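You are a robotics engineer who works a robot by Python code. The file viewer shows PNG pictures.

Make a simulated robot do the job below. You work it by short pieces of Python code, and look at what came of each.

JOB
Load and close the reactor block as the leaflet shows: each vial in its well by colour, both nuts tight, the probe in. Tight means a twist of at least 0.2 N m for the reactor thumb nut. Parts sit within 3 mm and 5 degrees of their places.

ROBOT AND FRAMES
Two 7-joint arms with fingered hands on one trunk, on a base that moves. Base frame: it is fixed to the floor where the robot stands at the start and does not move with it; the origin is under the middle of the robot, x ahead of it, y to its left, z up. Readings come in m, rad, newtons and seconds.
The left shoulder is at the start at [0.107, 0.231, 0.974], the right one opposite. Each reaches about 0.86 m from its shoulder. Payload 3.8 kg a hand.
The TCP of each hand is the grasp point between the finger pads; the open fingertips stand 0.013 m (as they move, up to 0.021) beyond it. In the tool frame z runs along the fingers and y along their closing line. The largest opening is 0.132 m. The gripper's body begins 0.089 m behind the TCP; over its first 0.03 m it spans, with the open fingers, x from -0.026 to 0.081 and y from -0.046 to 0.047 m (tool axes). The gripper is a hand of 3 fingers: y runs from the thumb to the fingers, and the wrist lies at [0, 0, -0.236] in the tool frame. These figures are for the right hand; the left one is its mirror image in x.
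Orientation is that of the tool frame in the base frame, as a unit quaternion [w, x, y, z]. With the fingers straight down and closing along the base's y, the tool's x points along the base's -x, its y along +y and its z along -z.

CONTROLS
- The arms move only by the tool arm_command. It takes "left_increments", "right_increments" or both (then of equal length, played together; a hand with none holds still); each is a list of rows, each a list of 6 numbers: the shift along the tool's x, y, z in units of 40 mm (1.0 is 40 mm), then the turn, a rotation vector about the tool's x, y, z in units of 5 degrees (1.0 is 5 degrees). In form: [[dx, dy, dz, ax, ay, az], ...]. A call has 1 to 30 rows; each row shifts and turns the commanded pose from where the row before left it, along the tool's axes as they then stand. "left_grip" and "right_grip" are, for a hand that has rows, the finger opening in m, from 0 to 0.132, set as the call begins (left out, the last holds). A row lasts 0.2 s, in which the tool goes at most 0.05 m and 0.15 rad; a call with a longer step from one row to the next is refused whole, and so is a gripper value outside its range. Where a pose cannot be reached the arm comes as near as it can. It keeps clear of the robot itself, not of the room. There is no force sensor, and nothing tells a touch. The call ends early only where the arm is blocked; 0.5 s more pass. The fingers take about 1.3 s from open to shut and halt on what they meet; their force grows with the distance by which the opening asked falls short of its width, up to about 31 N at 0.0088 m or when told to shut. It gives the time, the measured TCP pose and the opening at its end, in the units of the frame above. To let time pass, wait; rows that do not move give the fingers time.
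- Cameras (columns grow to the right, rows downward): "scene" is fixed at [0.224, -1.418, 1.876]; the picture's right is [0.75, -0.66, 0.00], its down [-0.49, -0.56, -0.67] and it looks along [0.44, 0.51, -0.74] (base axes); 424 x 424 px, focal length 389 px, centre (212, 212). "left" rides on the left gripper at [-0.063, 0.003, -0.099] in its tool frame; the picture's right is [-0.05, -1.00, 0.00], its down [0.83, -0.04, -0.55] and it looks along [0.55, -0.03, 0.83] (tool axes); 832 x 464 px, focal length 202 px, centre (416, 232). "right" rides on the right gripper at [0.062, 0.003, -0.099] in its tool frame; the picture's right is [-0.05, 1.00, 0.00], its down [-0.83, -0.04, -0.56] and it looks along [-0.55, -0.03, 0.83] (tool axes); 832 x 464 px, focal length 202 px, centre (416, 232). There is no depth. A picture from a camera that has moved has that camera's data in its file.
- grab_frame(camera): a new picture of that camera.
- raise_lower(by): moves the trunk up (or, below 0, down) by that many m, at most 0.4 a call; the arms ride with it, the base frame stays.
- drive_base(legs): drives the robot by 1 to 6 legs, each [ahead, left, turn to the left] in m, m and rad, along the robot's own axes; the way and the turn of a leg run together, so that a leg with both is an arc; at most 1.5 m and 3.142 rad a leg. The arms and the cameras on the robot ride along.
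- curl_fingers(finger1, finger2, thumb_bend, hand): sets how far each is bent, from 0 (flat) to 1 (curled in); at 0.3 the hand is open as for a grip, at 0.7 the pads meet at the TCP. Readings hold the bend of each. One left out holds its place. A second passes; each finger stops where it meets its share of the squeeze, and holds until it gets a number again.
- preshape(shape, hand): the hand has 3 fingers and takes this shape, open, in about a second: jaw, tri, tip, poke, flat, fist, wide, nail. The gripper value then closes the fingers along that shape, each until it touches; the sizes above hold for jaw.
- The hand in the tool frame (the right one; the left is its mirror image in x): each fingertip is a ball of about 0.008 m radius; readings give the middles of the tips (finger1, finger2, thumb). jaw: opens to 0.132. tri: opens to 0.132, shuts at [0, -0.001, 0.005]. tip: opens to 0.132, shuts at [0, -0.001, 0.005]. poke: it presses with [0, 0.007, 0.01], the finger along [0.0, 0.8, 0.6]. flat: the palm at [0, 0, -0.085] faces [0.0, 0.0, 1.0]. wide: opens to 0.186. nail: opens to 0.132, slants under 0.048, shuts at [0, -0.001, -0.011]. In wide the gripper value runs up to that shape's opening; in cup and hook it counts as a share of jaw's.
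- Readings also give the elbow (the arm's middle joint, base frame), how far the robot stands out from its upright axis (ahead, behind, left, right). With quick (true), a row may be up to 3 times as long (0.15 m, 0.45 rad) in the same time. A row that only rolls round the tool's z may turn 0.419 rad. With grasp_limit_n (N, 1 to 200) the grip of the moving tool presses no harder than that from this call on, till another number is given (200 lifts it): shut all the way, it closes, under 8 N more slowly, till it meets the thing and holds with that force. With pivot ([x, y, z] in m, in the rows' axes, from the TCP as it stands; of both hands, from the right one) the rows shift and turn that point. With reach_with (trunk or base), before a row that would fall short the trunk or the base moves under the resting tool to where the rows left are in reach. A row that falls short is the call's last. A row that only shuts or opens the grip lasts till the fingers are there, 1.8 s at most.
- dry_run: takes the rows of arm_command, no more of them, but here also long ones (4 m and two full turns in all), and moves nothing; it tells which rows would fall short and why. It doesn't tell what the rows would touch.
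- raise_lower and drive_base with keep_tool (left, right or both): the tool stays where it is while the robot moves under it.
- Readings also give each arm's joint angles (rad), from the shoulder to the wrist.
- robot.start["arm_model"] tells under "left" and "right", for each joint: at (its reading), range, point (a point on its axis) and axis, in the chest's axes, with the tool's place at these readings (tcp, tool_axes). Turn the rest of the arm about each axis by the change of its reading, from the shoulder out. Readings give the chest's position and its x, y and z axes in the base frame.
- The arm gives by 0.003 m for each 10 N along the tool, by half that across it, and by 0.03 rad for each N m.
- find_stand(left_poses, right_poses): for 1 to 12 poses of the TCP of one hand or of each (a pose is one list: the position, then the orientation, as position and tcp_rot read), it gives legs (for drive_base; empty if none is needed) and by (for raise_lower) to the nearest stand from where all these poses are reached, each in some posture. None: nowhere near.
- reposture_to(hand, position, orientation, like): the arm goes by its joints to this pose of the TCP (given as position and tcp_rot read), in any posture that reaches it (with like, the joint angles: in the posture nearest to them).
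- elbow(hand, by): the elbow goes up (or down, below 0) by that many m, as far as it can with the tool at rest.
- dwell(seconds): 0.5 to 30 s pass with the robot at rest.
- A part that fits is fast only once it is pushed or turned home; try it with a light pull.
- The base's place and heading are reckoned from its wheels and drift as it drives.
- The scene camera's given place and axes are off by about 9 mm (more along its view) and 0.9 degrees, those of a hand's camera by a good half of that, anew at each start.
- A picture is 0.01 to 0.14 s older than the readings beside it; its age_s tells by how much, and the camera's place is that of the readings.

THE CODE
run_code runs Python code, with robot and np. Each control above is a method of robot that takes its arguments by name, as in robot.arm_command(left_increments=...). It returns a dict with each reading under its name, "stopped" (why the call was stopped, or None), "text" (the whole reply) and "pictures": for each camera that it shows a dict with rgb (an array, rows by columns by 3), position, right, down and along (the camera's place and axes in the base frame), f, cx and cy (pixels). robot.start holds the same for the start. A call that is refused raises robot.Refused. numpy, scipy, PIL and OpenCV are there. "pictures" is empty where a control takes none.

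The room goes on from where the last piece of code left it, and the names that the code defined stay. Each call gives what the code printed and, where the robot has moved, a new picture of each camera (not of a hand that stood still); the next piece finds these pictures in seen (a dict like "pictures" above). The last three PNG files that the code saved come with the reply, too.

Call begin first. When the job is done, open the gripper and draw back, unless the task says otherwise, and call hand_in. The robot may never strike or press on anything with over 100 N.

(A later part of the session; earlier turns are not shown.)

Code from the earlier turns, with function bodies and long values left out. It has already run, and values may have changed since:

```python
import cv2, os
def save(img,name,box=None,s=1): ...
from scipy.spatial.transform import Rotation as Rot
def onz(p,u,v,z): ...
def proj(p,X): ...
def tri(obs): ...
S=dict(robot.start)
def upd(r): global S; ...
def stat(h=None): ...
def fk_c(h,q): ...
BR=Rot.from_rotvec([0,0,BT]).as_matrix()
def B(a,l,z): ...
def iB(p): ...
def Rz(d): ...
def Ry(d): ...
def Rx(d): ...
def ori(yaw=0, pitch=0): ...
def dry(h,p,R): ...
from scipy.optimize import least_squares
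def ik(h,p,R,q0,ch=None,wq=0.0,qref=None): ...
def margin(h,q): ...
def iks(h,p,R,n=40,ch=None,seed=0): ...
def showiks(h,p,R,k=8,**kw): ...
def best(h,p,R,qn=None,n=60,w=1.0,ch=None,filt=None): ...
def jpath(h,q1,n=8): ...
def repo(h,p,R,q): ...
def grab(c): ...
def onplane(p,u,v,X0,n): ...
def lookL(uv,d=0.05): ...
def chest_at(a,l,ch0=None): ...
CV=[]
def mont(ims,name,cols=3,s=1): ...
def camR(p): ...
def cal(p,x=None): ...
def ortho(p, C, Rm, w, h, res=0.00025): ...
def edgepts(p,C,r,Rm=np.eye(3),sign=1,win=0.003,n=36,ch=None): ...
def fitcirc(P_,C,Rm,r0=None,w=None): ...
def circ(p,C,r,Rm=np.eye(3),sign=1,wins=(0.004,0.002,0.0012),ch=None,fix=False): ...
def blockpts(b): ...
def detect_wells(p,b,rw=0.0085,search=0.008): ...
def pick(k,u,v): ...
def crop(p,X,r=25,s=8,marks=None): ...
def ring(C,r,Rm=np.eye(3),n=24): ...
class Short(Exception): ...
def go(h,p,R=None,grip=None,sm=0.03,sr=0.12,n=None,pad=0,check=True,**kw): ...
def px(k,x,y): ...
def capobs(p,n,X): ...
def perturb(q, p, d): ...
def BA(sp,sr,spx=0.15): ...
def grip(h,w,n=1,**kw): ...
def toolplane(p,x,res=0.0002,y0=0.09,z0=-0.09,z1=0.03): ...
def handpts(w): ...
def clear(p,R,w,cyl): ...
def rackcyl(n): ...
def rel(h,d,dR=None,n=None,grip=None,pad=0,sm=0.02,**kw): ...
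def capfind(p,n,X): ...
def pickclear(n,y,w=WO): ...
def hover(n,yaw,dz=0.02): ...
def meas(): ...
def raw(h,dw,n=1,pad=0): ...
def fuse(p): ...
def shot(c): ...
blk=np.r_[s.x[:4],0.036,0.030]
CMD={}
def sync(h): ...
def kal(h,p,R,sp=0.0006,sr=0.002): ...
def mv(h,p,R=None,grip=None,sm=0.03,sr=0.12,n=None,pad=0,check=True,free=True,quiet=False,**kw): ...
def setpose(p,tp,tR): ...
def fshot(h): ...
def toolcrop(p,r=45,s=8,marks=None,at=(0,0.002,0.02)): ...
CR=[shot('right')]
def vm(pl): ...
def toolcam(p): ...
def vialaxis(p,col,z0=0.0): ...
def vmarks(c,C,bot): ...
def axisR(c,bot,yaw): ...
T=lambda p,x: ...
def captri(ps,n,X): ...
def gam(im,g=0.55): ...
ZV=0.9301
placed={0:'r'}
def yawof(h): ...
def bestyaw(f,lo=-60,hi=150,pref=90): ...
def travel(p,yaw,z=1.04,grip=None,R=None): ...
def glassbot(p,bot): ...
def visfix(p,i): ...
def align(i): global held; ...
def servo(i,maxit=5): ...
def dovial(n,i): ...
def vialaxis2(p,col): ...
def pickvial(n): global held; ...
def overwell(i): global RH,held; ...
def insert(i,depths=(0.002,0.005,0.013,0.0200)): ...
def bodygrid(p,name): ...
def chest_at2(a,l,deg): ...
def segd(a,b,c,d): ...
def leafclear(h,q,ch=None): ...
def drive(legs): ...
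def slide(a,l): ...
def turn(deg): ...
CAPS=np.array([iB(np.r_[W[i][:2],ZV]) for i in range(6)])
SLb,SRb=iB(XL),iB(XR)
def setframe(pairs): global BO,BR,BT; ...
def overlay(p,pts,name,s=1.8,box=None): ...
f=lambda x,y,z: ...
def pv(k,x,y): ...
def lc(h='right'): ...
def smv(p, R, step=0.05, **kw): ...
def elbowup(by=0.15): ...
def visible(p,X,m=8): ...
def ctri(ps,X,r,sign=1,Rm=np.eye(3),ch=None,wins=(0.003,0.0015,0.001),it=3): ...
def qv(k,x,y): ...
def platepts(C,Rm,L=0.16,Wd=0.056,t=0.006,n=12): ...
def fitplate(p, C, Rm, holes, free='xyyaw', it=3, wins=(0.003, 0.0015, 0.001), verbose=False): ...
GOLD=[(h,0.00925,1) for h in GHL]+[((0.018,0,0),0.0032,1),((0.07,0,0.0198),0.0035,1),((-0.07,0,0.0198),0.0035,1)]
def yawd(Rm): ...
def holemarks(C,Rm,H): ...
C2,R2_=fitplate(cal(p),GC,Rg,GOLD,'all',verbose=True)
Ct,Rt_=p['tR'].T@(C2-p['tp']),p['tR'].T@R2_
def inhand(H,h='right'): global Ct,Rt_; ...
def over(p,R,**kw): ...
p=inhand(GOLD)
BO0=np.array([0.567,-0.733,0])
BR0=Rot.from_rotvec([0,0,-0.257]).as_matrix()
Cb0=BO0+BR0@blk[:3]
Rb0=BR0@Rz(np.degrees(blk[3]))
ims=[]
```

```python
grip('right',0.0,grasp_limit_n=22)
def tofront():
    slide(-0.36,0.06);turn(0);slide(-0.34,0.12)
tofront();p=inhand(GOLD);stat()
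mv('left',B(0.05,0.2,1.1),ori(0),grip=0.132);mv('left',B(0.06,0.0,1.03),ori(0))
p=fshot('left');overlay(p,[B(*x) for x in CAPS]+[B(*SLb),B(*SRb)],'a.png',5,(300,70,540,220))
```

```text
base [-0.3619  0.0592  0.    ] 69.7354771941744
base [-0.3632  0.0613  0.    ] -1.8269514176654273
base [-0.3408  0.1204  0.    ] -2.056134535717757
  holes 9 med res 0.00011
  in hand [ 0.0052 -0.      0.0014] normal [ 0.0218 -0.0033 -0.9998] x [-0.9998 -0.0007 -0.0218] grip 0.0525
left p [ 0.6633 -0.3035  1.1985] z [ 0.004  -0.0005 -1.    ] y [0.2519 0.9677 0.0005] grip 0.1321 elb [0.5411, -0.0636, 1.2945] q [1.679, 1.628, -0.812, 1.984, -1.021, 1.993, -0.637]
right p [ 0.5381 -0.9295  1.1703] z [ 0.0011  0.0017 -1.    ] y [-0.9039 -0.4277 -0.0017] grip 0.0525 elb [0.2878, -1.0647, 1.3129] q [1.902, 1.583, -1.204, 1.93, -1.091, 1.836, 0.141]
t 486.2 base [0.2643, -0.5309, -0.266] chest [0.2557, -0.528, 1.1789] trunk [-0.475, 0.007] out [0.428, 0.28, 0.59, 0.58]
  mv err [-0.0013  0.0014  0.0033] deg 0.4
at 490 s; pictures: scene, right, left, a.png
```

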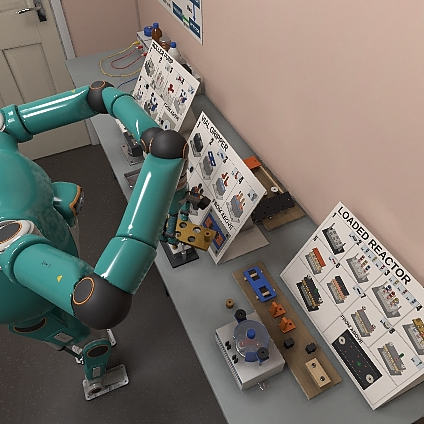

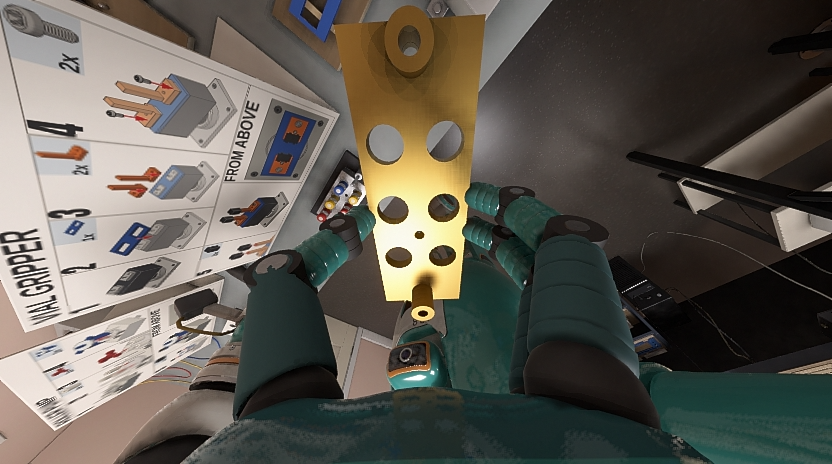

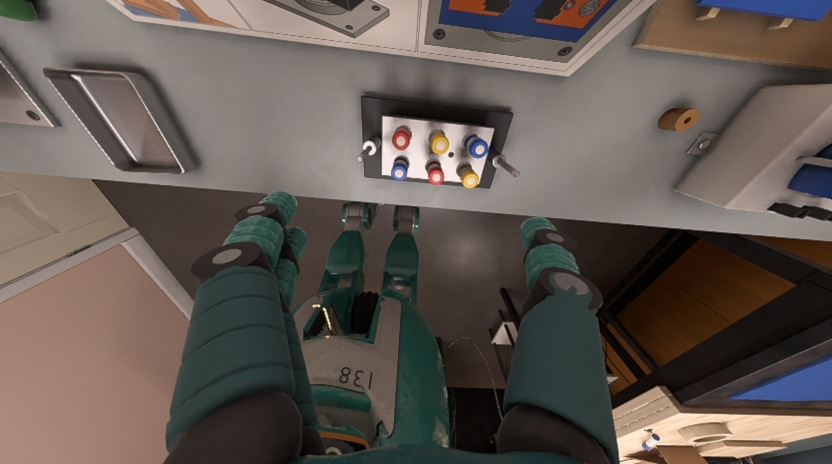

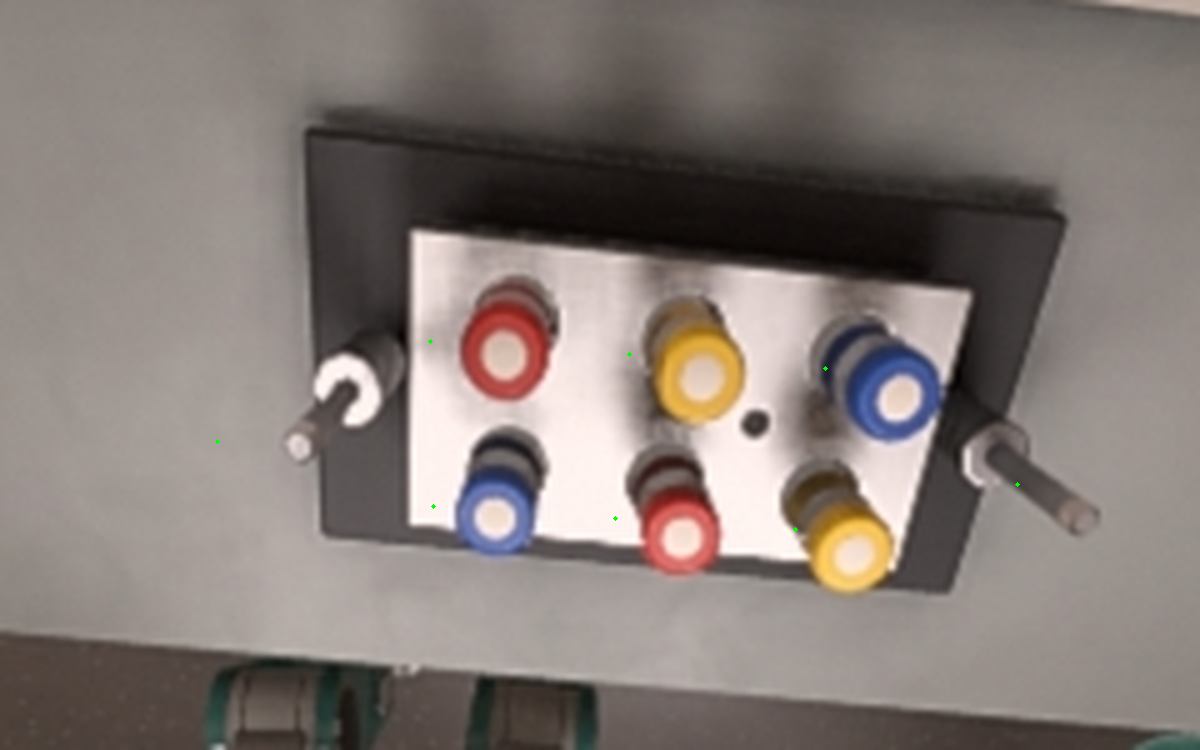

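```python
def isfinger(p,uv,m=3):
    im=p['rgb'].astype(int);out=np.zeros(len(uv),bool)
    for du,dv in((0,0),(m,0),(-m,0),(0,m),(0,-m)):
        c=im[np.clip(uv[:,1].astype(int)+dv,0,463),np.clip(uv[:,0].astype(int)+du,0,831)]
        out|=(c[:,1]>c[:,0]+10)&(c[:,2]>c[:,0]+5)
    return out
def rectedges(L,Wd,z,n=14):
    # block frame: x=a, y=l ; returns points, outward normals
    P_=[];N_=[]
    for s in np.linspace(-0.94,0.94,2*n):
        for sg in(-1,1): P_.append((sg*Wd/2,s*L/2,z));N_.append((sg,0,0))
    for s in np.linspace(-0.9,0.9,n):
        for sg in(-1,1): P_.append((s*Wd/2,sg*L/2,z));N_.append((0,sg,0))
    return np.array(P_),np.array(N_,float)
def findedges(q,X,N,sign,win):
    g=q['rgb'].astype(np.float32).mean(2);rr=np.linspace(-win,win,61)
    Y=X[:,None,:]+N[:,None,:]*rr[None,:,None];uv=proj(q,Y).astype(np.float32)-0.5
    I=cv2.remap(g,uv[...,0],uv[...,1],cv2.INTER_CUBIC);G=sign*np.gradient(cv2.GaussianBlur(I,(9,1),1.5),axis=1)/(rr[1]-rr[0])/1000
    k=G[:,2:-2].argmax(1)+2;i=np.arange(len(X));u=uv[i,k]+0.5
    ok=(G[i,k]>10)&(k>2)&(k<58)&(u[:,0]>3)&(u[:,0]<829)&(u[:,1]>3)&(u[:,1]<385)&~isfinger(q,u)
    return u,ok
def edgeres(q,uv,X,N):
    D=np.array(q['along'])+np.outer((uv[:,0]-q['cx'])/q['f'],q['right'])+np.outer((uv[:,1]-q['cy'])/q['f'],q['down'])
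    t=(X[:,2]-q['position'][2])/D[:,2];return ((q['position']+D*t[:,None]-X)*N).sum(1)
def facing(q,X,N): return ((q['position']-X)*N).sum(1)>0
for nm,x0,sg in(('base',[0.17,0.09,-0.025],1),('top',[0.116,0.06,0.0],-1)):
    x=np.array(x0)
    for win in(0.006,0.003,0.0015):
        obs=[]
        for p_ in CV+CR:
            q=cal(p_);P_,N_=rectedges(*x);X=Cb0+P_@Rb0.T;N=N_@Rb0.T;uv,ok=findedges(q,X,N,sg,win);ok&=~facing(q,X,N)
            obs.append((q,uv,ok))
        def res(x):
            P_,N_=rectedges(*x);X=Cb0+P_@Rb0.T;N=N_@Rb0.T
            return np.concatenate([edgeres(q,uv,X,N)[ok] for q,uv,ok in obs])
        s=least_squares(res,x,loss='cauchy',f_scale=0.0004,x_scale=0.001);x=s.x
    print(nm,x,len(s.fun),np.median(np.abs(s.fun)))
```

```text
base [ 0.1695  0.0895 -0.0269] 2093 0.00031734673302365277
top [0.116  0.0602 0.0001] 1950 0.0002962160369145919
at 490 s; pictures: none, as the robot has not moved
```

```python
BASE=rectedges(0.1697,0.0897,-0.0268);TOP=rectedges(0.116,0.060,0.0)
def occl(q,X,occ):
    out=np.zeros(len(X),bool)
    for C,Rm,L,Wd in occ:
        D=X-q['position'];t=((C-q['position'])@Rm[:,2])/(D@Rm[:,2]);Y=(q['position']+D*t[:,None]-C)@Rm
        out|=(t<1)&(t>0)&(np.abs(Y[:,0])<L/2+0.003)&(np.abs(Y[:,1])<Wd/2+0.003)
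    return out
def fitblock(qs,C,Rm,wins=(0.004,0.002,0.0012),occ=(),dz=False,parts=((BASE,1),(TOP,-1)),verbose=True):
    for win in wins:
        obs=[]
        for q in qs:
            for (P_,N_),sg in parts:
                X=C+P_@Rm.T;N=N_@Rm.T;uv,ok=findedges(q,X,N,sg,win);ok&=~occl(q,X,occ)
                if sg<0: ok&=~facing(q,X,N)
                else: ok&=~(facing(q,X,N)&(np.abs(((q['position']-X)*N).sum(1))>0.004))
                obs.append((q,uv,ok,P_,N_))
        def un(x): return C+[x[0],x[1],x[3] if dz else 0],Rot.from_rotvec([0,0,x[2]]).as_matrix()@Rm
        def res(x):
            C2,R2_=un(x);return np.concatenate([edgeres(q,uv,C2+P_@R2_.T,N_@R2_.T)[ok] for q,uv,ok,P_,N_ in obs])
        s=least_squares(res,np.zeros(4 if dz else 3),loss='cauchy',f_scale=max(0.0003,win/6),x_scale=0.001);C,Rm=un(s.x)
    if verbose: print('  block n',len(s.fun),'res %.5f'%np.median(np.abs(s.fun)),iB(C),'yaw %.2f'%yawd(Rm))
    return C,Rm
def blockmarks(C,Rm):
    m=[C+BASE[0]@Rm.T,C+TOP[0]@Rm.T]
    for sg in(1,-1): m+=[ring(C+Rm@[0,sg*0.07,0.0544],0.002,n=8),ring(C+Rm@[0,sg*0.07,0.008],0.007,n=12)]
    return m
def anchor(C,Rm):
    R0=Rz(np.degrees(blk[3]));setframe([(blk[:3]+R0@np.array(v),C+Rm@np.array(v)) for v in([0,0.07,0],[0,-0.07,0])])
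def blockpose(): return B(*blk[:3]),BR@Rz(np.degrees(blk[3]))
q=cal(p);f=lambda x,y,z:onz(q,300+x/5,70+y/5,z)
setframe([(CAPS[0],f(504,355,ZV)),(CAPS[2],f(897,398,ZV)),(CAPS[3],f(494,518,ZV)),(CAPS[5],f(853,552,ZV))])
C,Rm=fitblock([q],*blockpose(),dz=True);BV=[p]
for yaw,z in((60,1.0),(-60,1.0)):
    mv('left',B(0.07,0.0,z),ori(yaw));BV.append(fshot('left'));fitblock([cal(BV[-1])],C,Rm,dz=True)
C,Rm=fitblock([cal(p) for p in BV],C,Rm);anchor(C,Rm);C,Rm=blockpose()
mont([crop(p,C,110,2.5,blockmarks(C,Rm)) for p in BV],'a.png',3)
mv('left',B(0.05,0.16,1.05),ori(-90,0))
mv('left',B(0.02,0.16,0.97),ori(-110,-40));stat('left')
```

```text
frame shift [-0.0027 -0.01    0.    ] deg -2.22 res 0.0007581136573121539
  block n 97 res 0.00016 [ 0.0763 -0.0095  0.8946] yaw -0.84
  block n 131 res 0.00020 [ 0.0761 -0.0099  0.8944] yaw -0.89
  block n 161 res 0.00018 [ 0.0773 -0.009   0.8946] yaw -0.92
  block n 390 res 0.00041 [ 0.0764 -0.0094  0.8946] yaw -0.84
frame shift [ 0.0003 -0.0008  0.    ] deg 0.35 res 1.1102230246251565e-16
  mv err [-0.0027 -0.0011 -0.0015] deg 0.2
left p [ 0.6256 -0.5875  0.9703] z [ 0.3688  0.5274 -0.7654] y [ 0.8204 -0.5718  0.0013] grip 0.1321 elb [0.6236, -0.4636, 1.2958] q [2.098, 0.295, -1.761, 1.766, -1.384, 1.723, -1.705]
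t 500.1 base [0.2643, -0.5308, -0.266] chest [0.2561, -0.5295, 1.1782] trunk [-0.475, 0.007] out [0.447, 0.28, 0.308, 0.581]
at 500 s; pictures: scene, left, a.png
```

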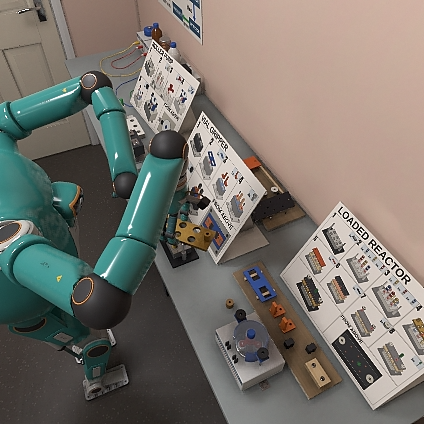

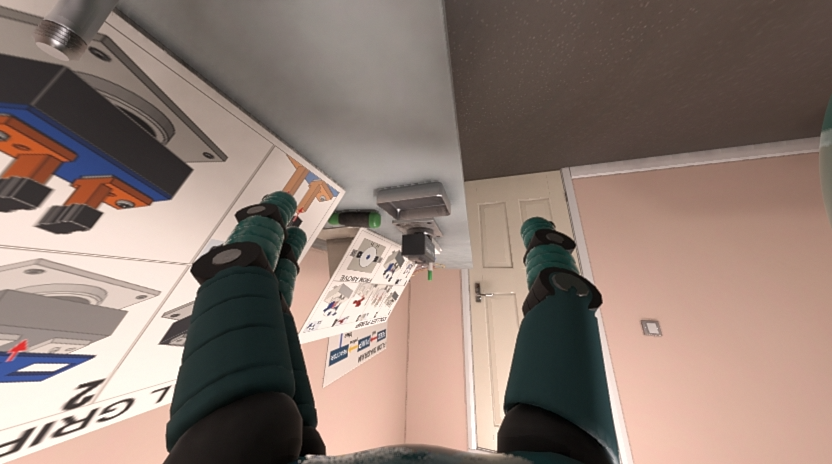

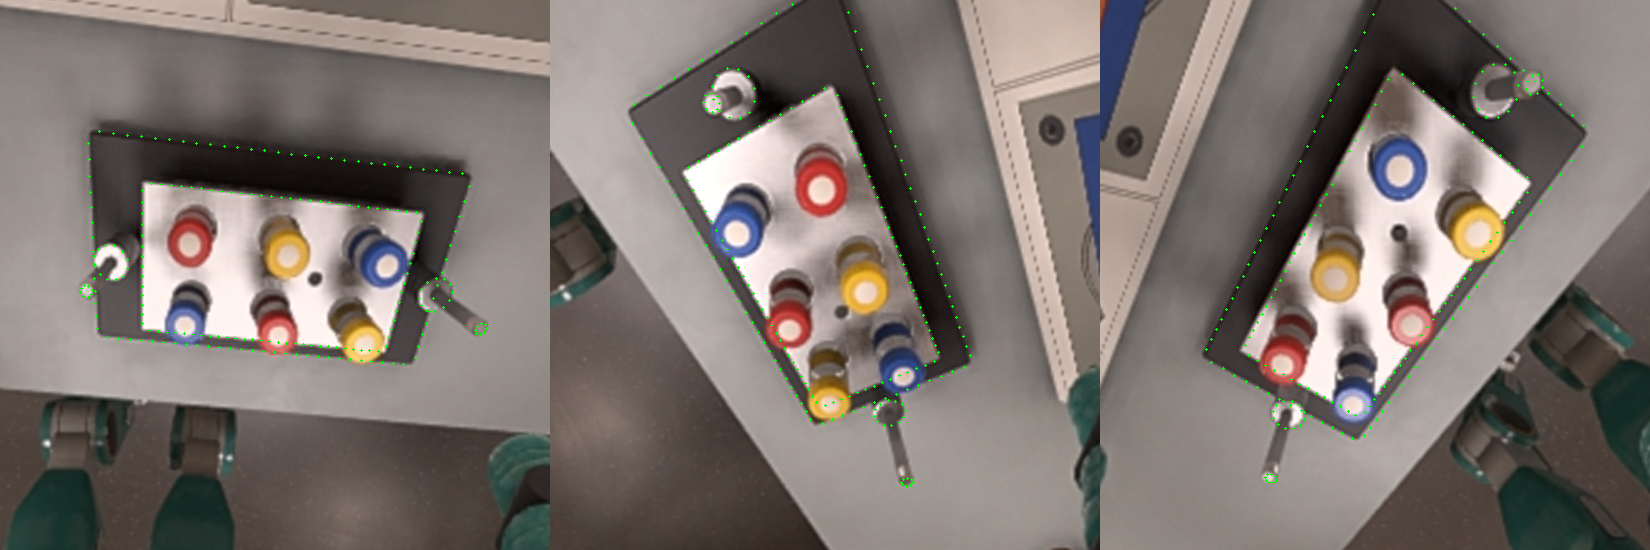

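```python
def observer():
    mv('left',B(0.02,0.24,1.06),ori(10,0));mv('left',B(0.0,0.22,1.05),ori(120,0));mv('left',B(0.0,0.15,0.96),ori(120,-48));stat('left')
mv('left',B(0.02,0.2,1.06),ori(-100,0));observer()
p=fshot('left');C,Rm=blockpose();save(crop(p,C,70,6,blockmarks(C,Rm))[::-1,::-1],'a.png')
```

```text
left p [ 0.6015 -0.5904  0.9601] z [ 0.1874 -0.7159 -0.6726] y [-0.9655 -0.2602  0.008 ] grip 0.1321 elb [0.4457, -0.3014, 0.8678] q [0.375, 0.136, -0.204, 2.508, -2.436, 1.855, 1.381]
t 514.0 base [0.2643, -0.5308, -0.266] chest [0.2544, -0.528, 1.1795] trunk [-0.475, 0.007] out [0.427, 0.28, 0.334, 0.581]
at 514 s; pictures: scene, left, a.png
```

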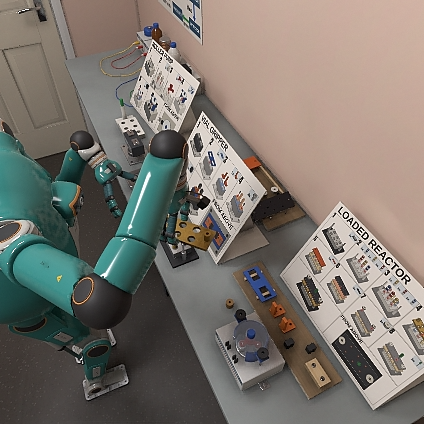

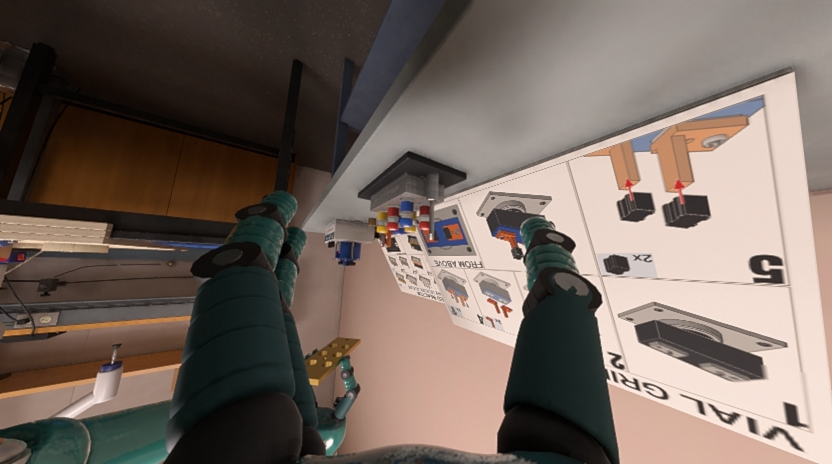

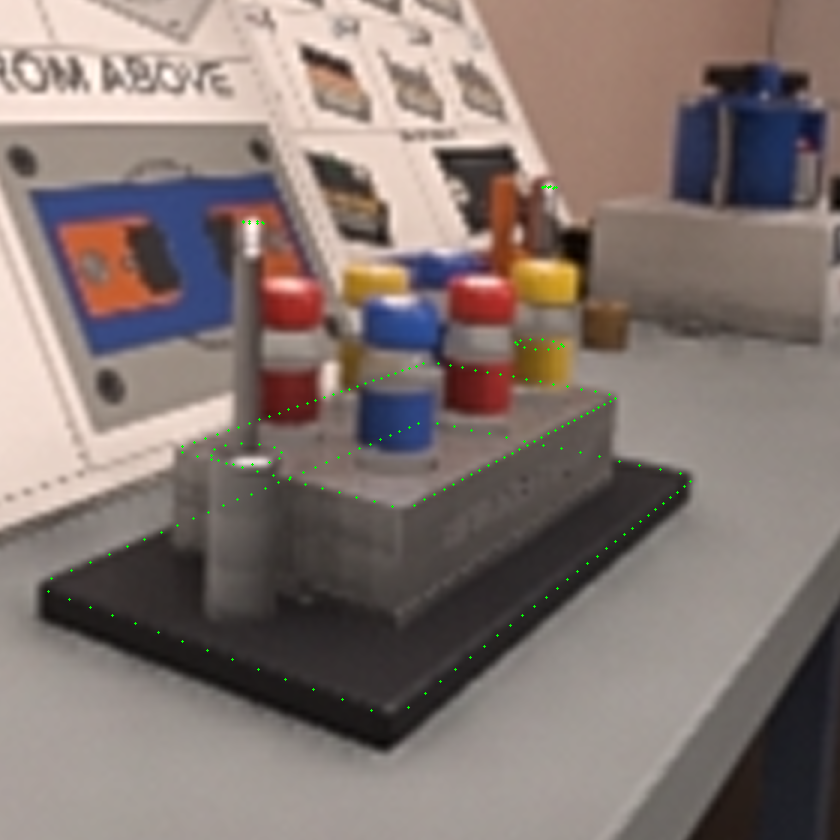

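```python
BC,BRm=blockpose()
def platego(z,sgn,off=(0,0),dyaw=0,**kw):
    Rd=BRm@Rz(sgn*90+dyaw);R=Rd@Rt_.T;Cd=np.r_[BC[:2],z]+BRm@[off[0],off[1],0]
    return mv('right',Cd-R@Ct,R,**kw)
def heldplate(p): return p['tp']+p['tR']@Ct,p['tR']@Rt_
over(B(0.03,-0.08,1.08),ori(230))
p=inhand(GOLD)
platego(1.0,-1,(-0.075,0));p=fshot('right');hp=heldplate(p)
fitblock([cal(p)],BC,BRm,occ=[(*hp,0.16,0.058)],dz=True)
im1=crop(p,BC,110,3.5,blockmarks(BC,BRm))
platego(0.975,-1,(-0.06,0));p=fshot('right');hp=heldplate(p)
fitblock([cal(p)],BC,BRm,occ=[(*hp,0.16,0.058)],dz=True)
mont([im1,crop(p,BC,110,3.5,blockmarks(BC,BRm))],'a.png',2);stat('right')
```

```text
at [ 0.029  -0.0794  1.0796] elbow [-0.1004 -0.3462  1.2766] [1.695, 1.281, -1.112, 2.094, -1.243, 1.676, -1.223]
  holes 9 med res 0.00009
  in hand [0.0052 0.     0.0015] normal [ 0.0296 -0.003  -0.9996] x [-0.9996 -0.0009 -0.0296] grip 0.0525
  block n 52 res 0.00011 [ 0.0748 -0.0086  0.8966] yaw -1.49
  block n 44 res 0.00015 [ 0.0751 -0.0087  0.8981] yaw -0.93
right p [ 0.5745 -0.7544  0.9761] z [ 0.0041  0.028  -0.9996] y [ 0.958  -0.2868 -0.0041] grip 0.0525 elb [0.4344, -1.0239, 1.2183] q [1.55, 1.073, -1.21, 2.175, -1.484, 1.515, -1.679]
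t 520.9 base [0.2643, -0.5308, -0.266] chest [0.2539, -0.5291, 1.179] trunk [-0.475, 0.007] out [0.425, 0.28, 0.334, 0.495]
at 521 s; pictures: scene, right, a.png
```

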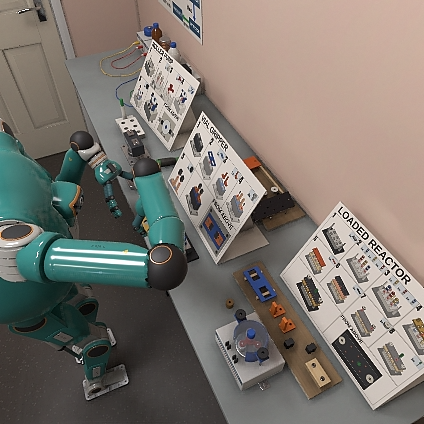

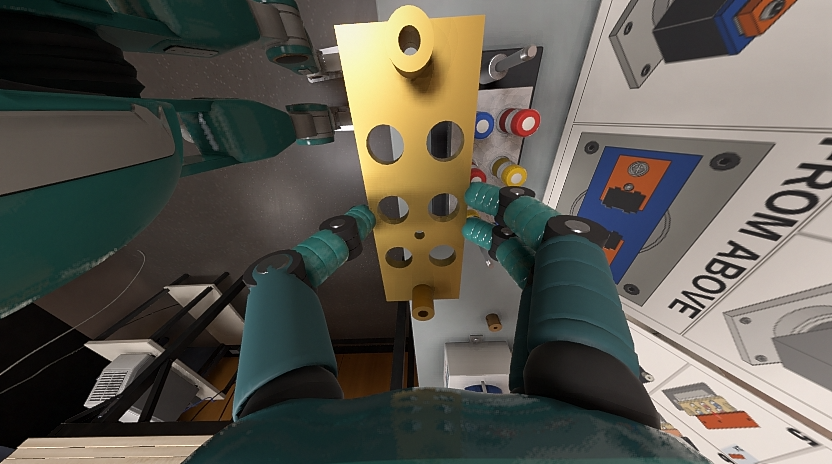

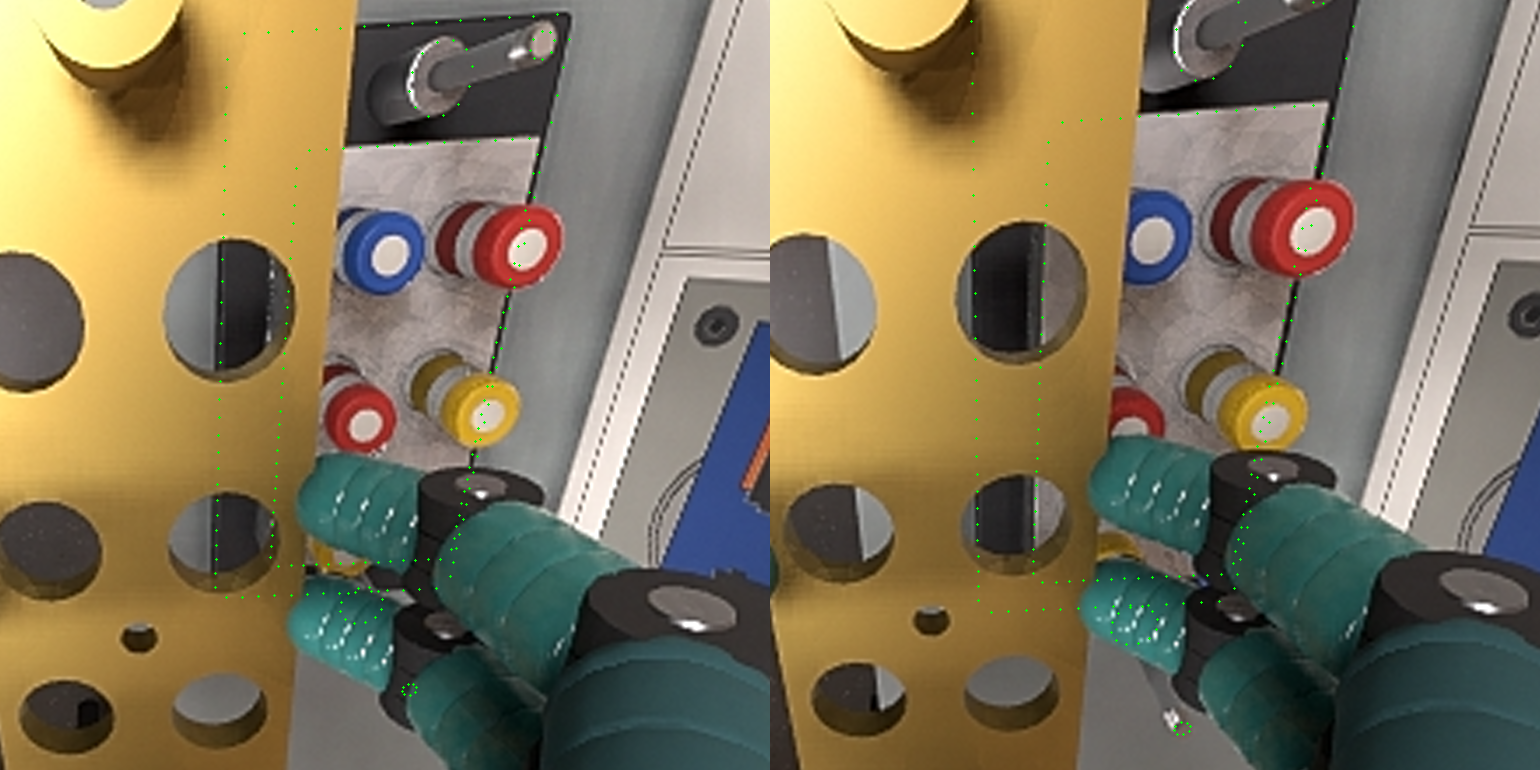

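```python
def local(q,C,Rm):
    t=dict(q);t['position']=Rm.T@(q['position']-C)
    for k in('right','down','along'): t[k]=Rm.T@q[k]
    return t
LB=[]
for p_ in BV+[]:
    q=cal(p_);C,Rm=fitblock([q],BC,BRm,dz=True,verbose=False);LB.append(local(q,C,Rm))
WL=np.array([(0.015,0.036),(0.015,0),(0.015,-0.036),(-0.015,0.036),(-0.015,0),(-0.015,-0.036)])
CAPL=[]
for i in range(6):
    X=np.r_[WL[i],0.035]
    for it in range(2):
        obs=[]
        for t in LB:
            c,r,e=circ(t,X,0.004,np.eye(3),-1,wins=(0.003,0.002,0.0012),ch=([1,0,0] if placed[i]=='b' else [0,0,1]));obs.append((t,*proj(t,c)))
        X,e=tri(obs)
    CAPL.append(X);print(i,X-np.r_[WL[i],0],np.round(e,4))
CAPL=np.array(CAPL);CAPL[:,2]=CAPL[:,2].mean()
BC=BC+BR@[-0.0007,0.0003,0.0005]
platego(0.975,-1);p=inhand(GOLD);fshot('right')
platego(0.966,-1,sm=0.005);p=fshot('right');pl=shot('left')
def capmarks(C,Rm): return [ring(C+Rm@c,0.004,n=14) for c in CAPL]
save(crop(p,p['tp']+p['tR']@[0.03,0,0],150,3.6,capmarks(BC,BRm)+blockmarks(BC,BRm)[2:]),'a.png')
save(crop(pl,BC+[0,0,0.04],60,7,[])[::-1,::-1],'b.png')
```

```text
0 [-0.0003  0.0006  0.0361] [0.0001 0.0001 0.0002]
1 [-0.0008  0.0002  0.036 ] [0.     0.0001 0.0001]
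2 [-0.0007 -0.0009  0.036 ] [0.0001 0.0001 0.0002]
3 [-0.0004  0.0005  0.0338] [0.0005 0.0003 0.0005]
4 [-0.0001 -0.0008  0.0357] [0.0005 0.0005 0.0009]
5 [-0.0009  0.      0.0361] [0.0002 0.0001 0.0002]
  holes 9 med res 0.00010
  in hand [0.0052 0.0001 0.0015] normal [ 0.0298 -0.0031 -0.9996] x [-0.9996 -0.0006 -0.0298] grip 0.0525
at 522 s; pictures: scene, right, a.png, b.png
```

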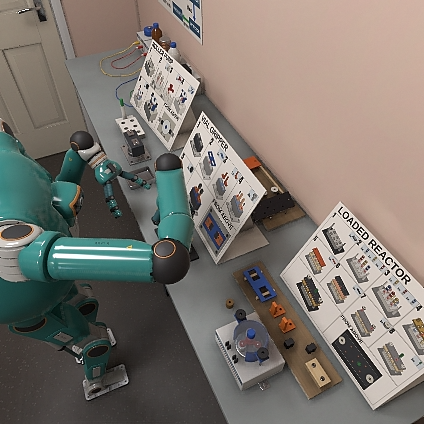

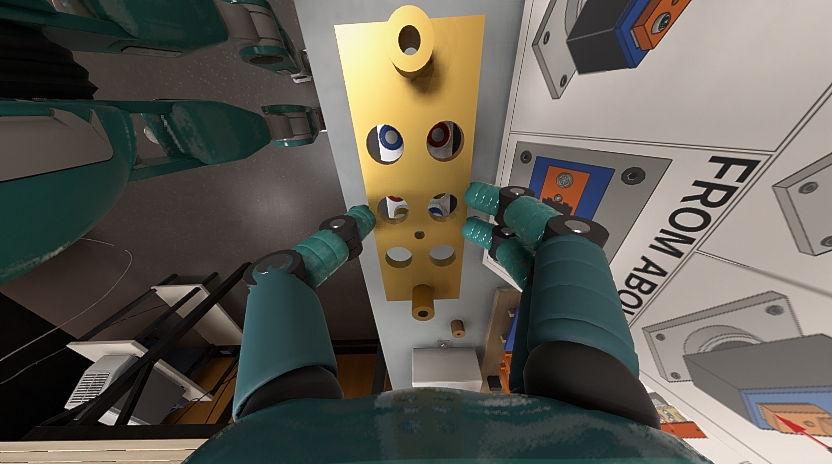

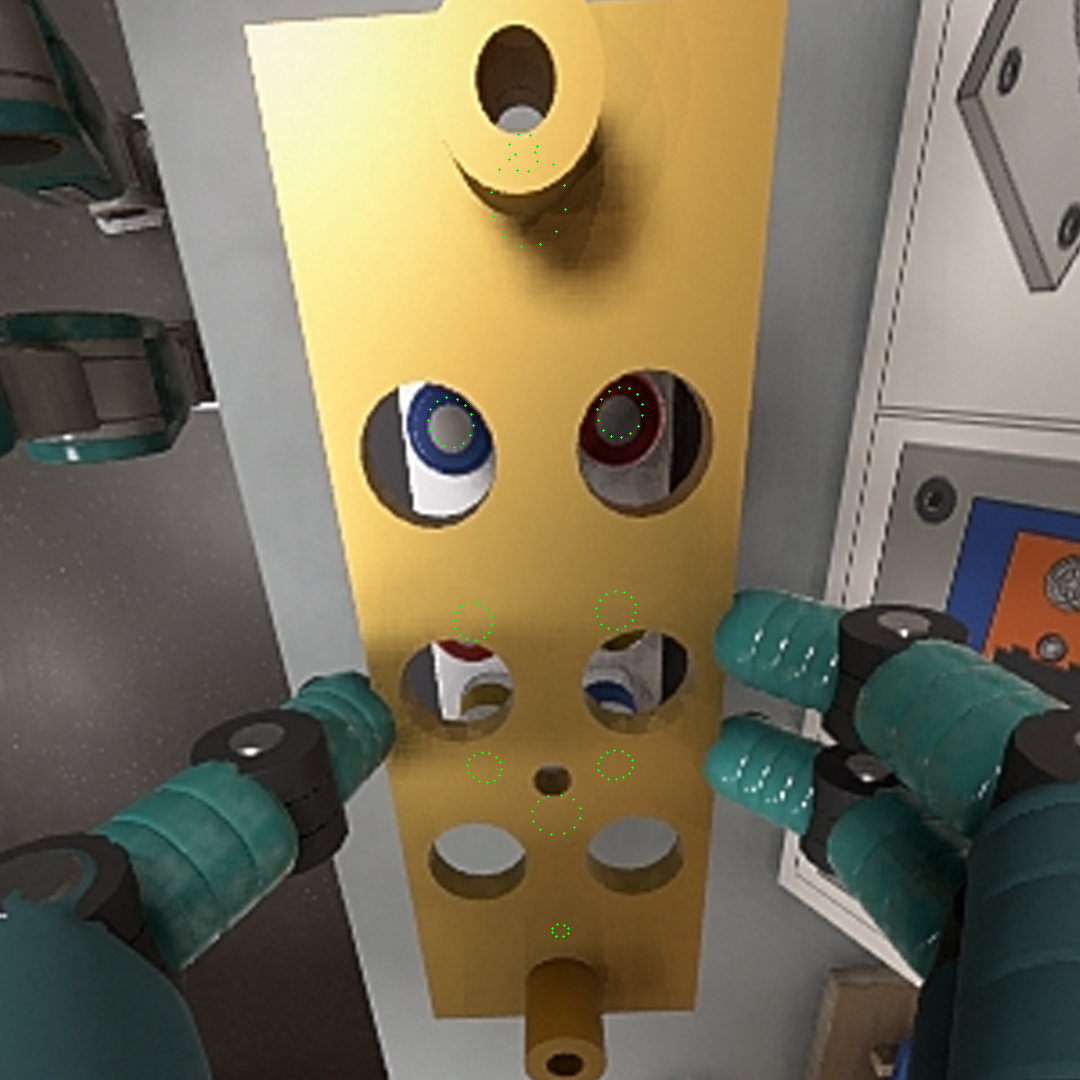

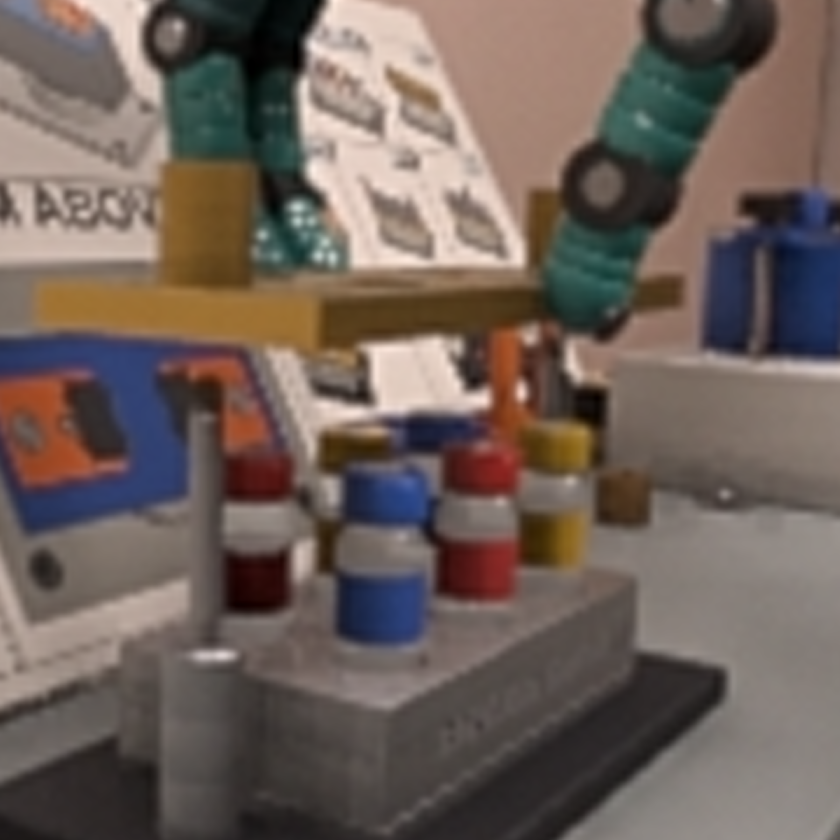

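```python
def goldcheck():
    global Ct,Rt_
    p=shot('right');er=BR.T@(p['tp']-CMD['right'][0]);setpose(p,*CMD['right'])
    C1,R1_=fitplate(toolcam(p),Ct,Rt_,GOLD,'all');q=cal(p);ds=[]
    for i in(0,3):
        X=BC+BRm@CAPL[i];c,r,e=circ(q,X,0.004,np.eye(3),-1,wins=(0.002,0.0012),ch=([1,0,0] if placed[i]=='b' else [0,0,1]));ds.append(c-X)
    d=np.mean(ds,0);tilt=Rot.from_matrix(R1_@Rt_.T).as_rotvec()
    print('z %.4f'%(CMD['right'][0]+CMD['right'][1]@Ct)[2],'caps off',BR.T@d*1000,'read err',er*1000,'moved',(C1-Ct)*1000,'tilt',np.degrees(tilt))
    return p,d,er,tilt,C1-Ct
p,d,er,tilt,mvd=goldcheck()
for z in(0.962,0.959,0.956,0.953):
    BC=BC+0.6*d
    platego(z,-1,sm=0.003,free=False);p,d,er,tilt,mvd=goldcheck()
    if np.linalg.norm(tilt)>0.012 or er[2]>0.002: break
pl=shot('left');save(crop(pl,BC+[0,0,0.04],60,7,[])[::-1,::-1],'b.png')
```

```text
z 0.9664 caps off [-0.2465 -1.1508  0.    ] read err [-0.1045 -0.3199  0.6449] moved [-0.0105 -0.0174  0.0498] tilt [ 0.0316 -0.0536  0.0044]
z 0.9620 caps off [-0.2916 -0.5348  0.    ] read err [ 1.5162  0.507  -0.8735] moved [-0.0023 -0.0164  0.0292] tilt [ 0.0347 -0.069   0.0034]
z 0.9590 caps off [0.1304 0.3715 0.    ] read err [ 0.1497 -0.6561 -0.6505] moved [-0.0013 -0.0116  0.0378] tilt [ 0.0621 -0.0587 -0.0027]
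z 0.9560 caps off [-0.1727  0.4034  0.    ] read err [ 0.7922 -0.7124  0.5063] moved [ 0.0082 -0.008   0.0446] tilt [ 0.0421 -0.0412  0.014 ]
z 0.9530 caps off [ 0.1248 -0.8867  0.    ] read err [1.2191 0.0228 0.2257] moved [-0.038  -0.0231  0.0979] tilt [ 0.1047 -0.0684 -0.0092]
at 525 s; pictures: scene, right, b.png
```

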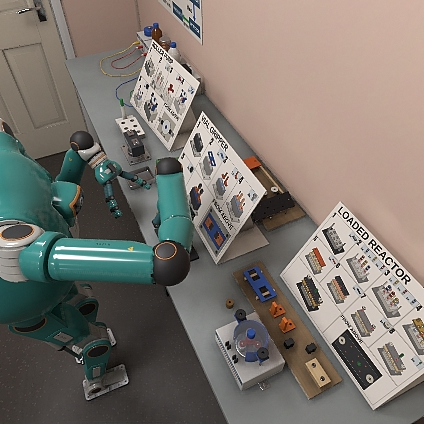

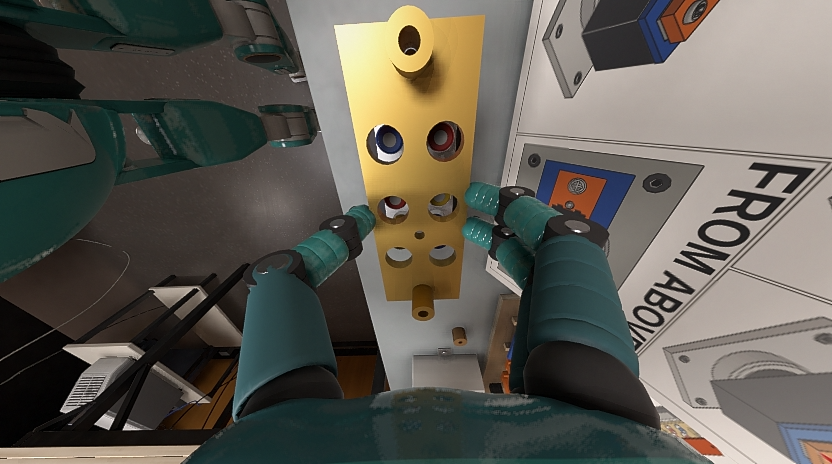

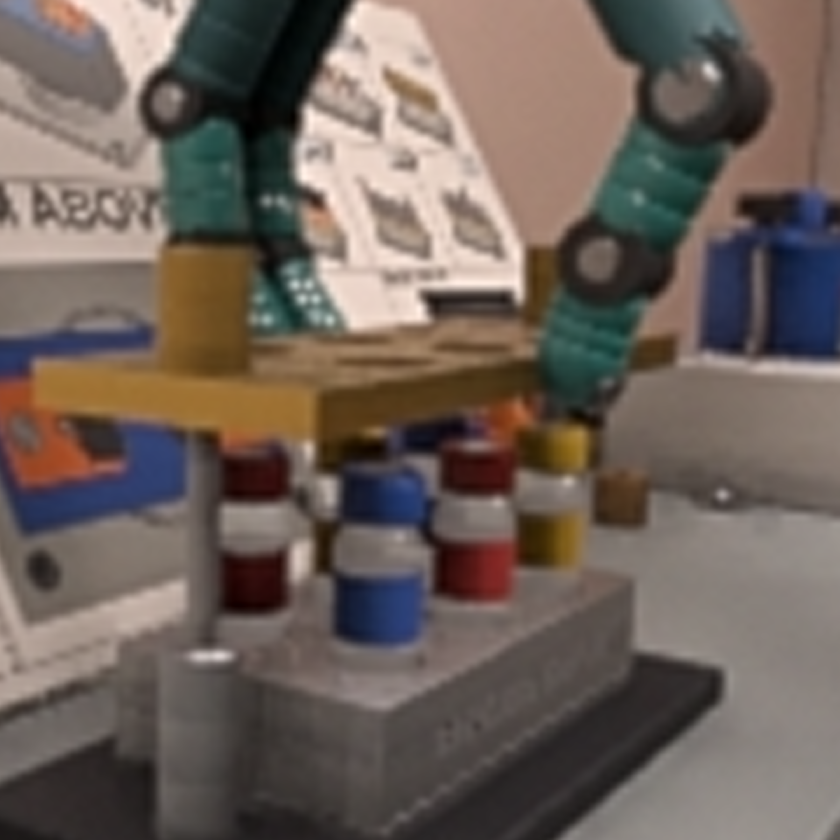

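```python
for z in(0.947,0.941,0.938,0.935,0.931,0.925,0.919,0.914):
    platego(z,-1,sm=0.003,free=False);p,d,er,tilt,mvd=goldcheck()
    if np.linalg.norm(tilt)>0.012 or er[2]>0.002: break
pl=shot('left');save(crop(pl,BC+[0,0,0.03],60,7,[])[::-1,::-1],'b.png')
```

```text
z 0.9470 caps off [ 0.0332 -0.8349  0.    ] read err [ 1.5817  0.2656 -0.1174] moved [-0.0195 -0.0328  0.1146] tilt [ 0.1034 -0.0221  0.018 ]
z 0.9410 caps off [ 0.1314 -0.655   0.    ] read err [ 2.0219 -0.1441  0.0165] moved [ 0.0228 -0.0087  0.0946] tilt [ 0.0399 -0.1599  0.0014]
z 0.9380 caps off [ 0.1118 -0.5512  0.    ] read err [ 0.8668  0.5146 -0.249 ] moved [ 0.0166 -0.0082  0.1095] tilt [ 0.0987 -0.1495 -0.0174]
z 0.9350 caps off [-0.0032 -0.5607  0.    ] read err [0.4083 1.1885 0.0836] moved [ 0.018  -0.0153  0.1286] tilt [ 0.1099 -0.1537 -0.0101]
z 0.9310 caps off [-0.2601 -0.5961  0.    ] read err [ 1.4594 -0.5095  0.2778] moved [-0.0103 -0.0099  0.1384] tilt [ 0.033  -0.2617  0.0288]
z 0.9250 caps off [-0.2739 -0.613   0.    ] read err [1.6662 0.3031 1.1862] moved [ 0.0302 -0.003   0.0592] tilt [-0.0641  0.1675  0.0263]
z 0.9190 caps off [ 0.3565 -0.7565  0.    ] read err [0.1588 0.1068 0.9767] moved [-0.0732 -0.0046  0.7156] tilt [-0.2243 -0.9026 -0.0634]
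at 530 s; pictures: scene, right, b.png
```

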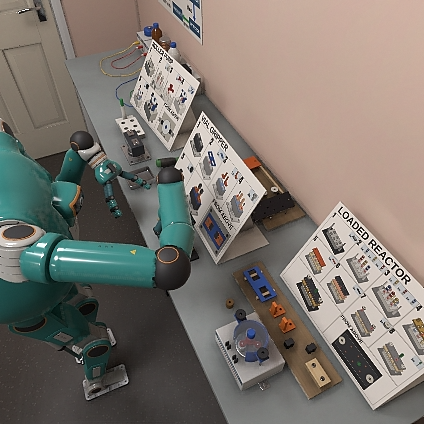

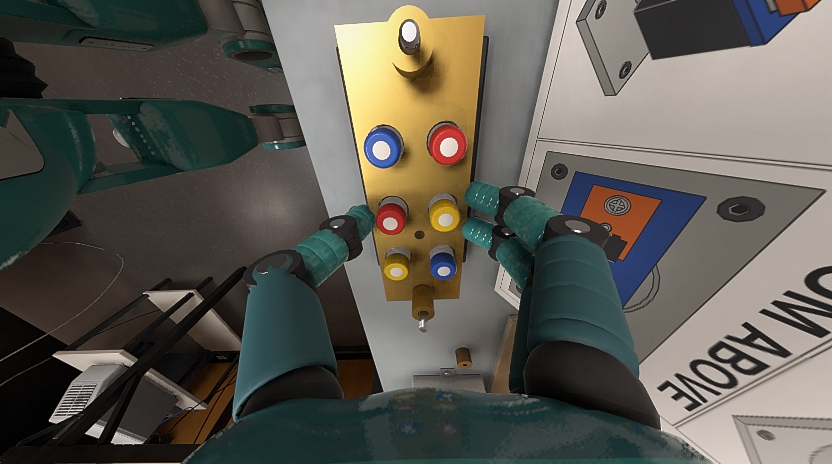

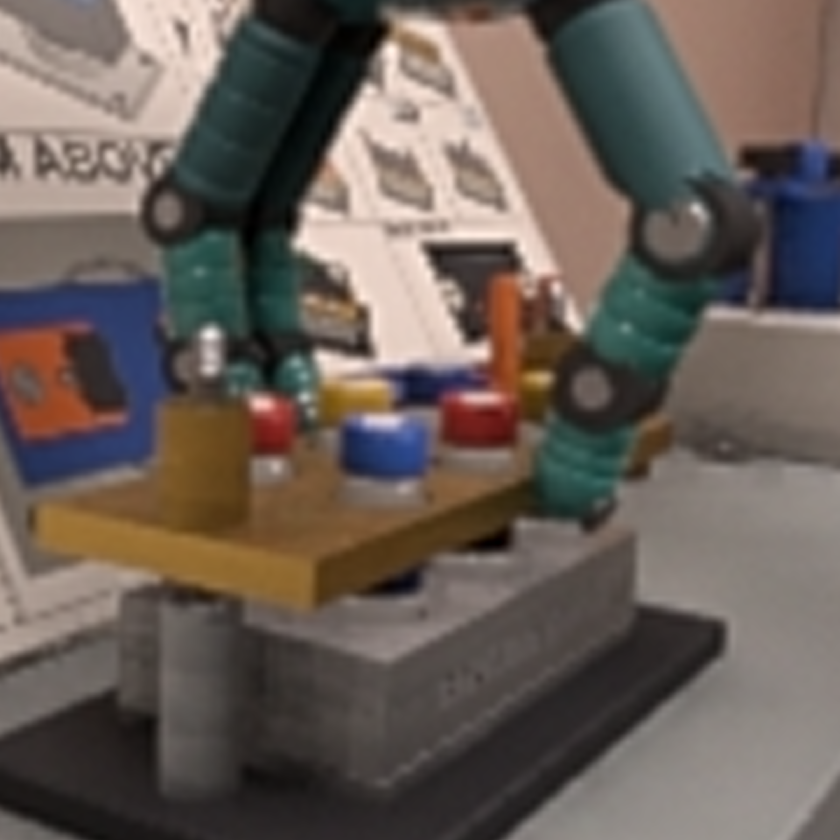

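```python
ims=[]
for z in(0.914,0.9115,0.9100):
    platego(z,-1,sm=0.003,free=False);p=shot('right');print(z,1000*BR.T@(p['tp']-CMD['right'][0]))
    t=toolcam(p);print('  boss',[circ(t,Ct+Rt_@[x,0,0.0198],0.008,Rt_,-1,wins=(0.0012,0.001),ch=[1,0,0])[0] for x in(-0.07,0.07)])
    pl=shot('left');ims.append(crop(pl,BC+[0,0,0.02],56,5,[])[::-1,::-1])
mont(ims,'a.png',3)
```

```text
0.914 [0.5238 0.1979 0.9396]
  boss [array([ 0.0757,  0.0001, -0.0162]), array([-0.0634,  0.0001, -0.0204])]
0.9115 [ 0.1992 -0.0044  1.3248]
  boss [array([ 0.0757,  0.    , -0.0162]), array([-0.0636, -0.0001, -0.0204])]
0.91 [ 0.2068 -0.0029  2.5541]
  boss [array([ 0.0757,  0.    , -0.0162]), array([-0.064 , -0.0002, -0.0204])]
at 532 s; pictures: scene, right, a.png
```

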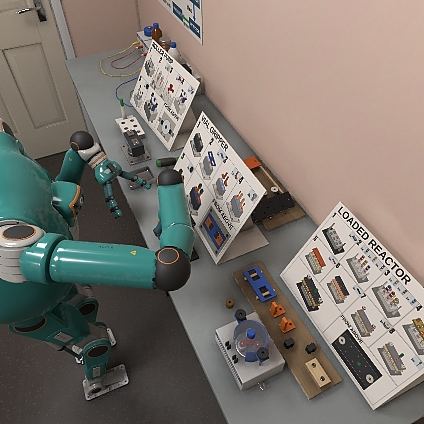

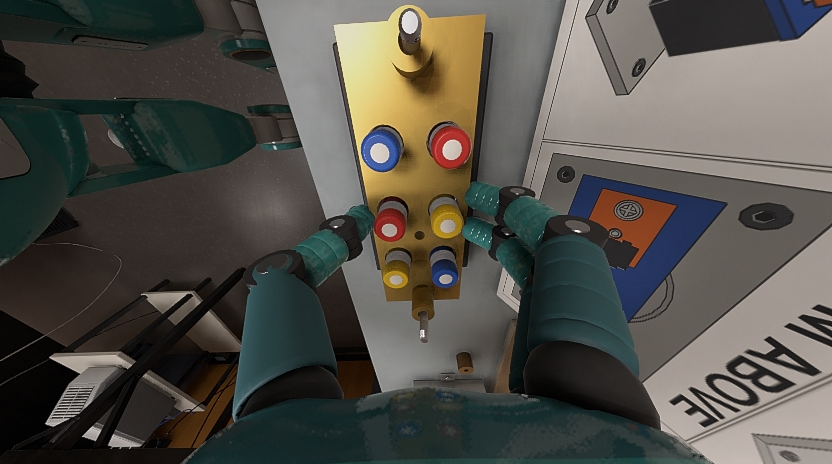

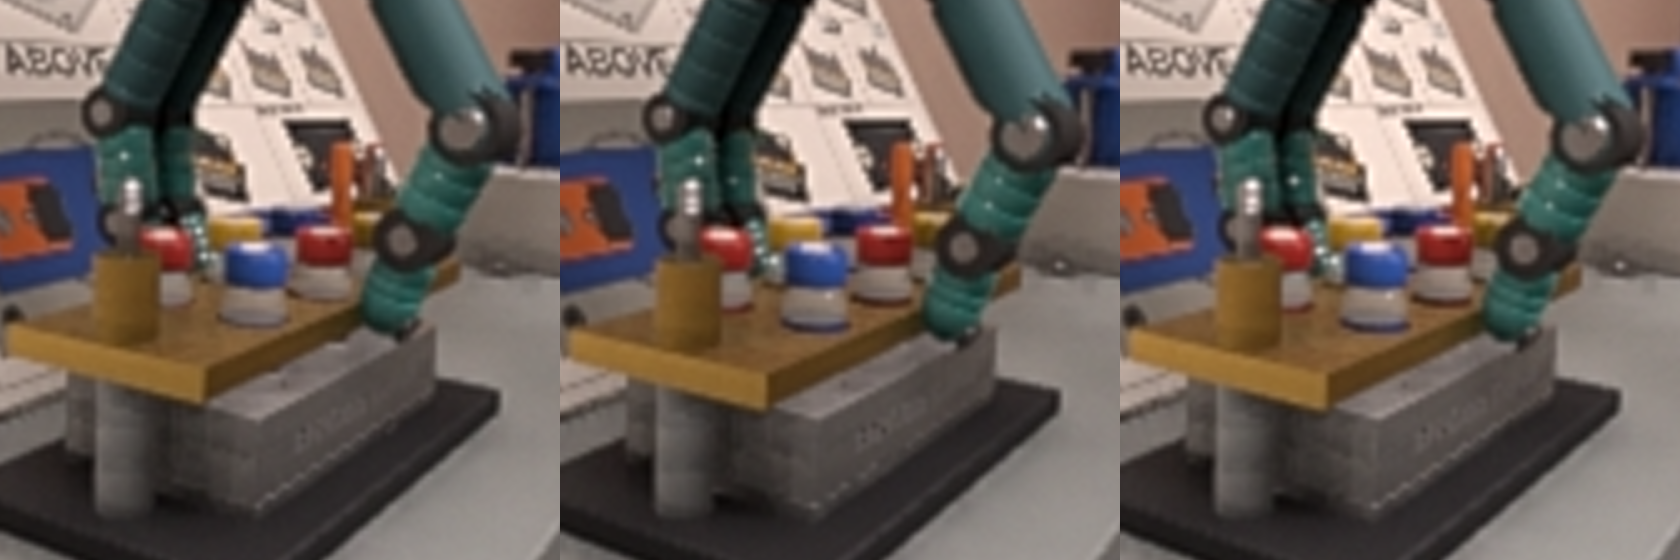

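```python
platego(0.912,-1,free=False);grip('right',0.072,n=3)
mv('right',CMD['right'][0]+[0,0,0.07],sm=0.015);p=fshot('right');pl=shot('left')
C,Rm=fitblock([cal(p)],BC,BRm,parts=((BASE,1),),occ=[(np.r_[BC[:2],0.912],BRm@Rz(90),0.16,0.058)])
Rg=BRm@Rz(-90)
mont([crop(p,BC+[0,0,0.02],110,3.5,platepts(np.r_[BC[:2],0.912],Rg,0.16,0.058,0.008)+capmarks(BC,BRm)),crop(pl,BC+[0,0,0.02],55,7,[])[::-1,::-1]],'a.png',2)
```

```text
block n 60 res 0.00012 [ 0.0748 -0.0103  0.8961] yaw -1.21
at 535 s; pictures: scene, right, a.png
```

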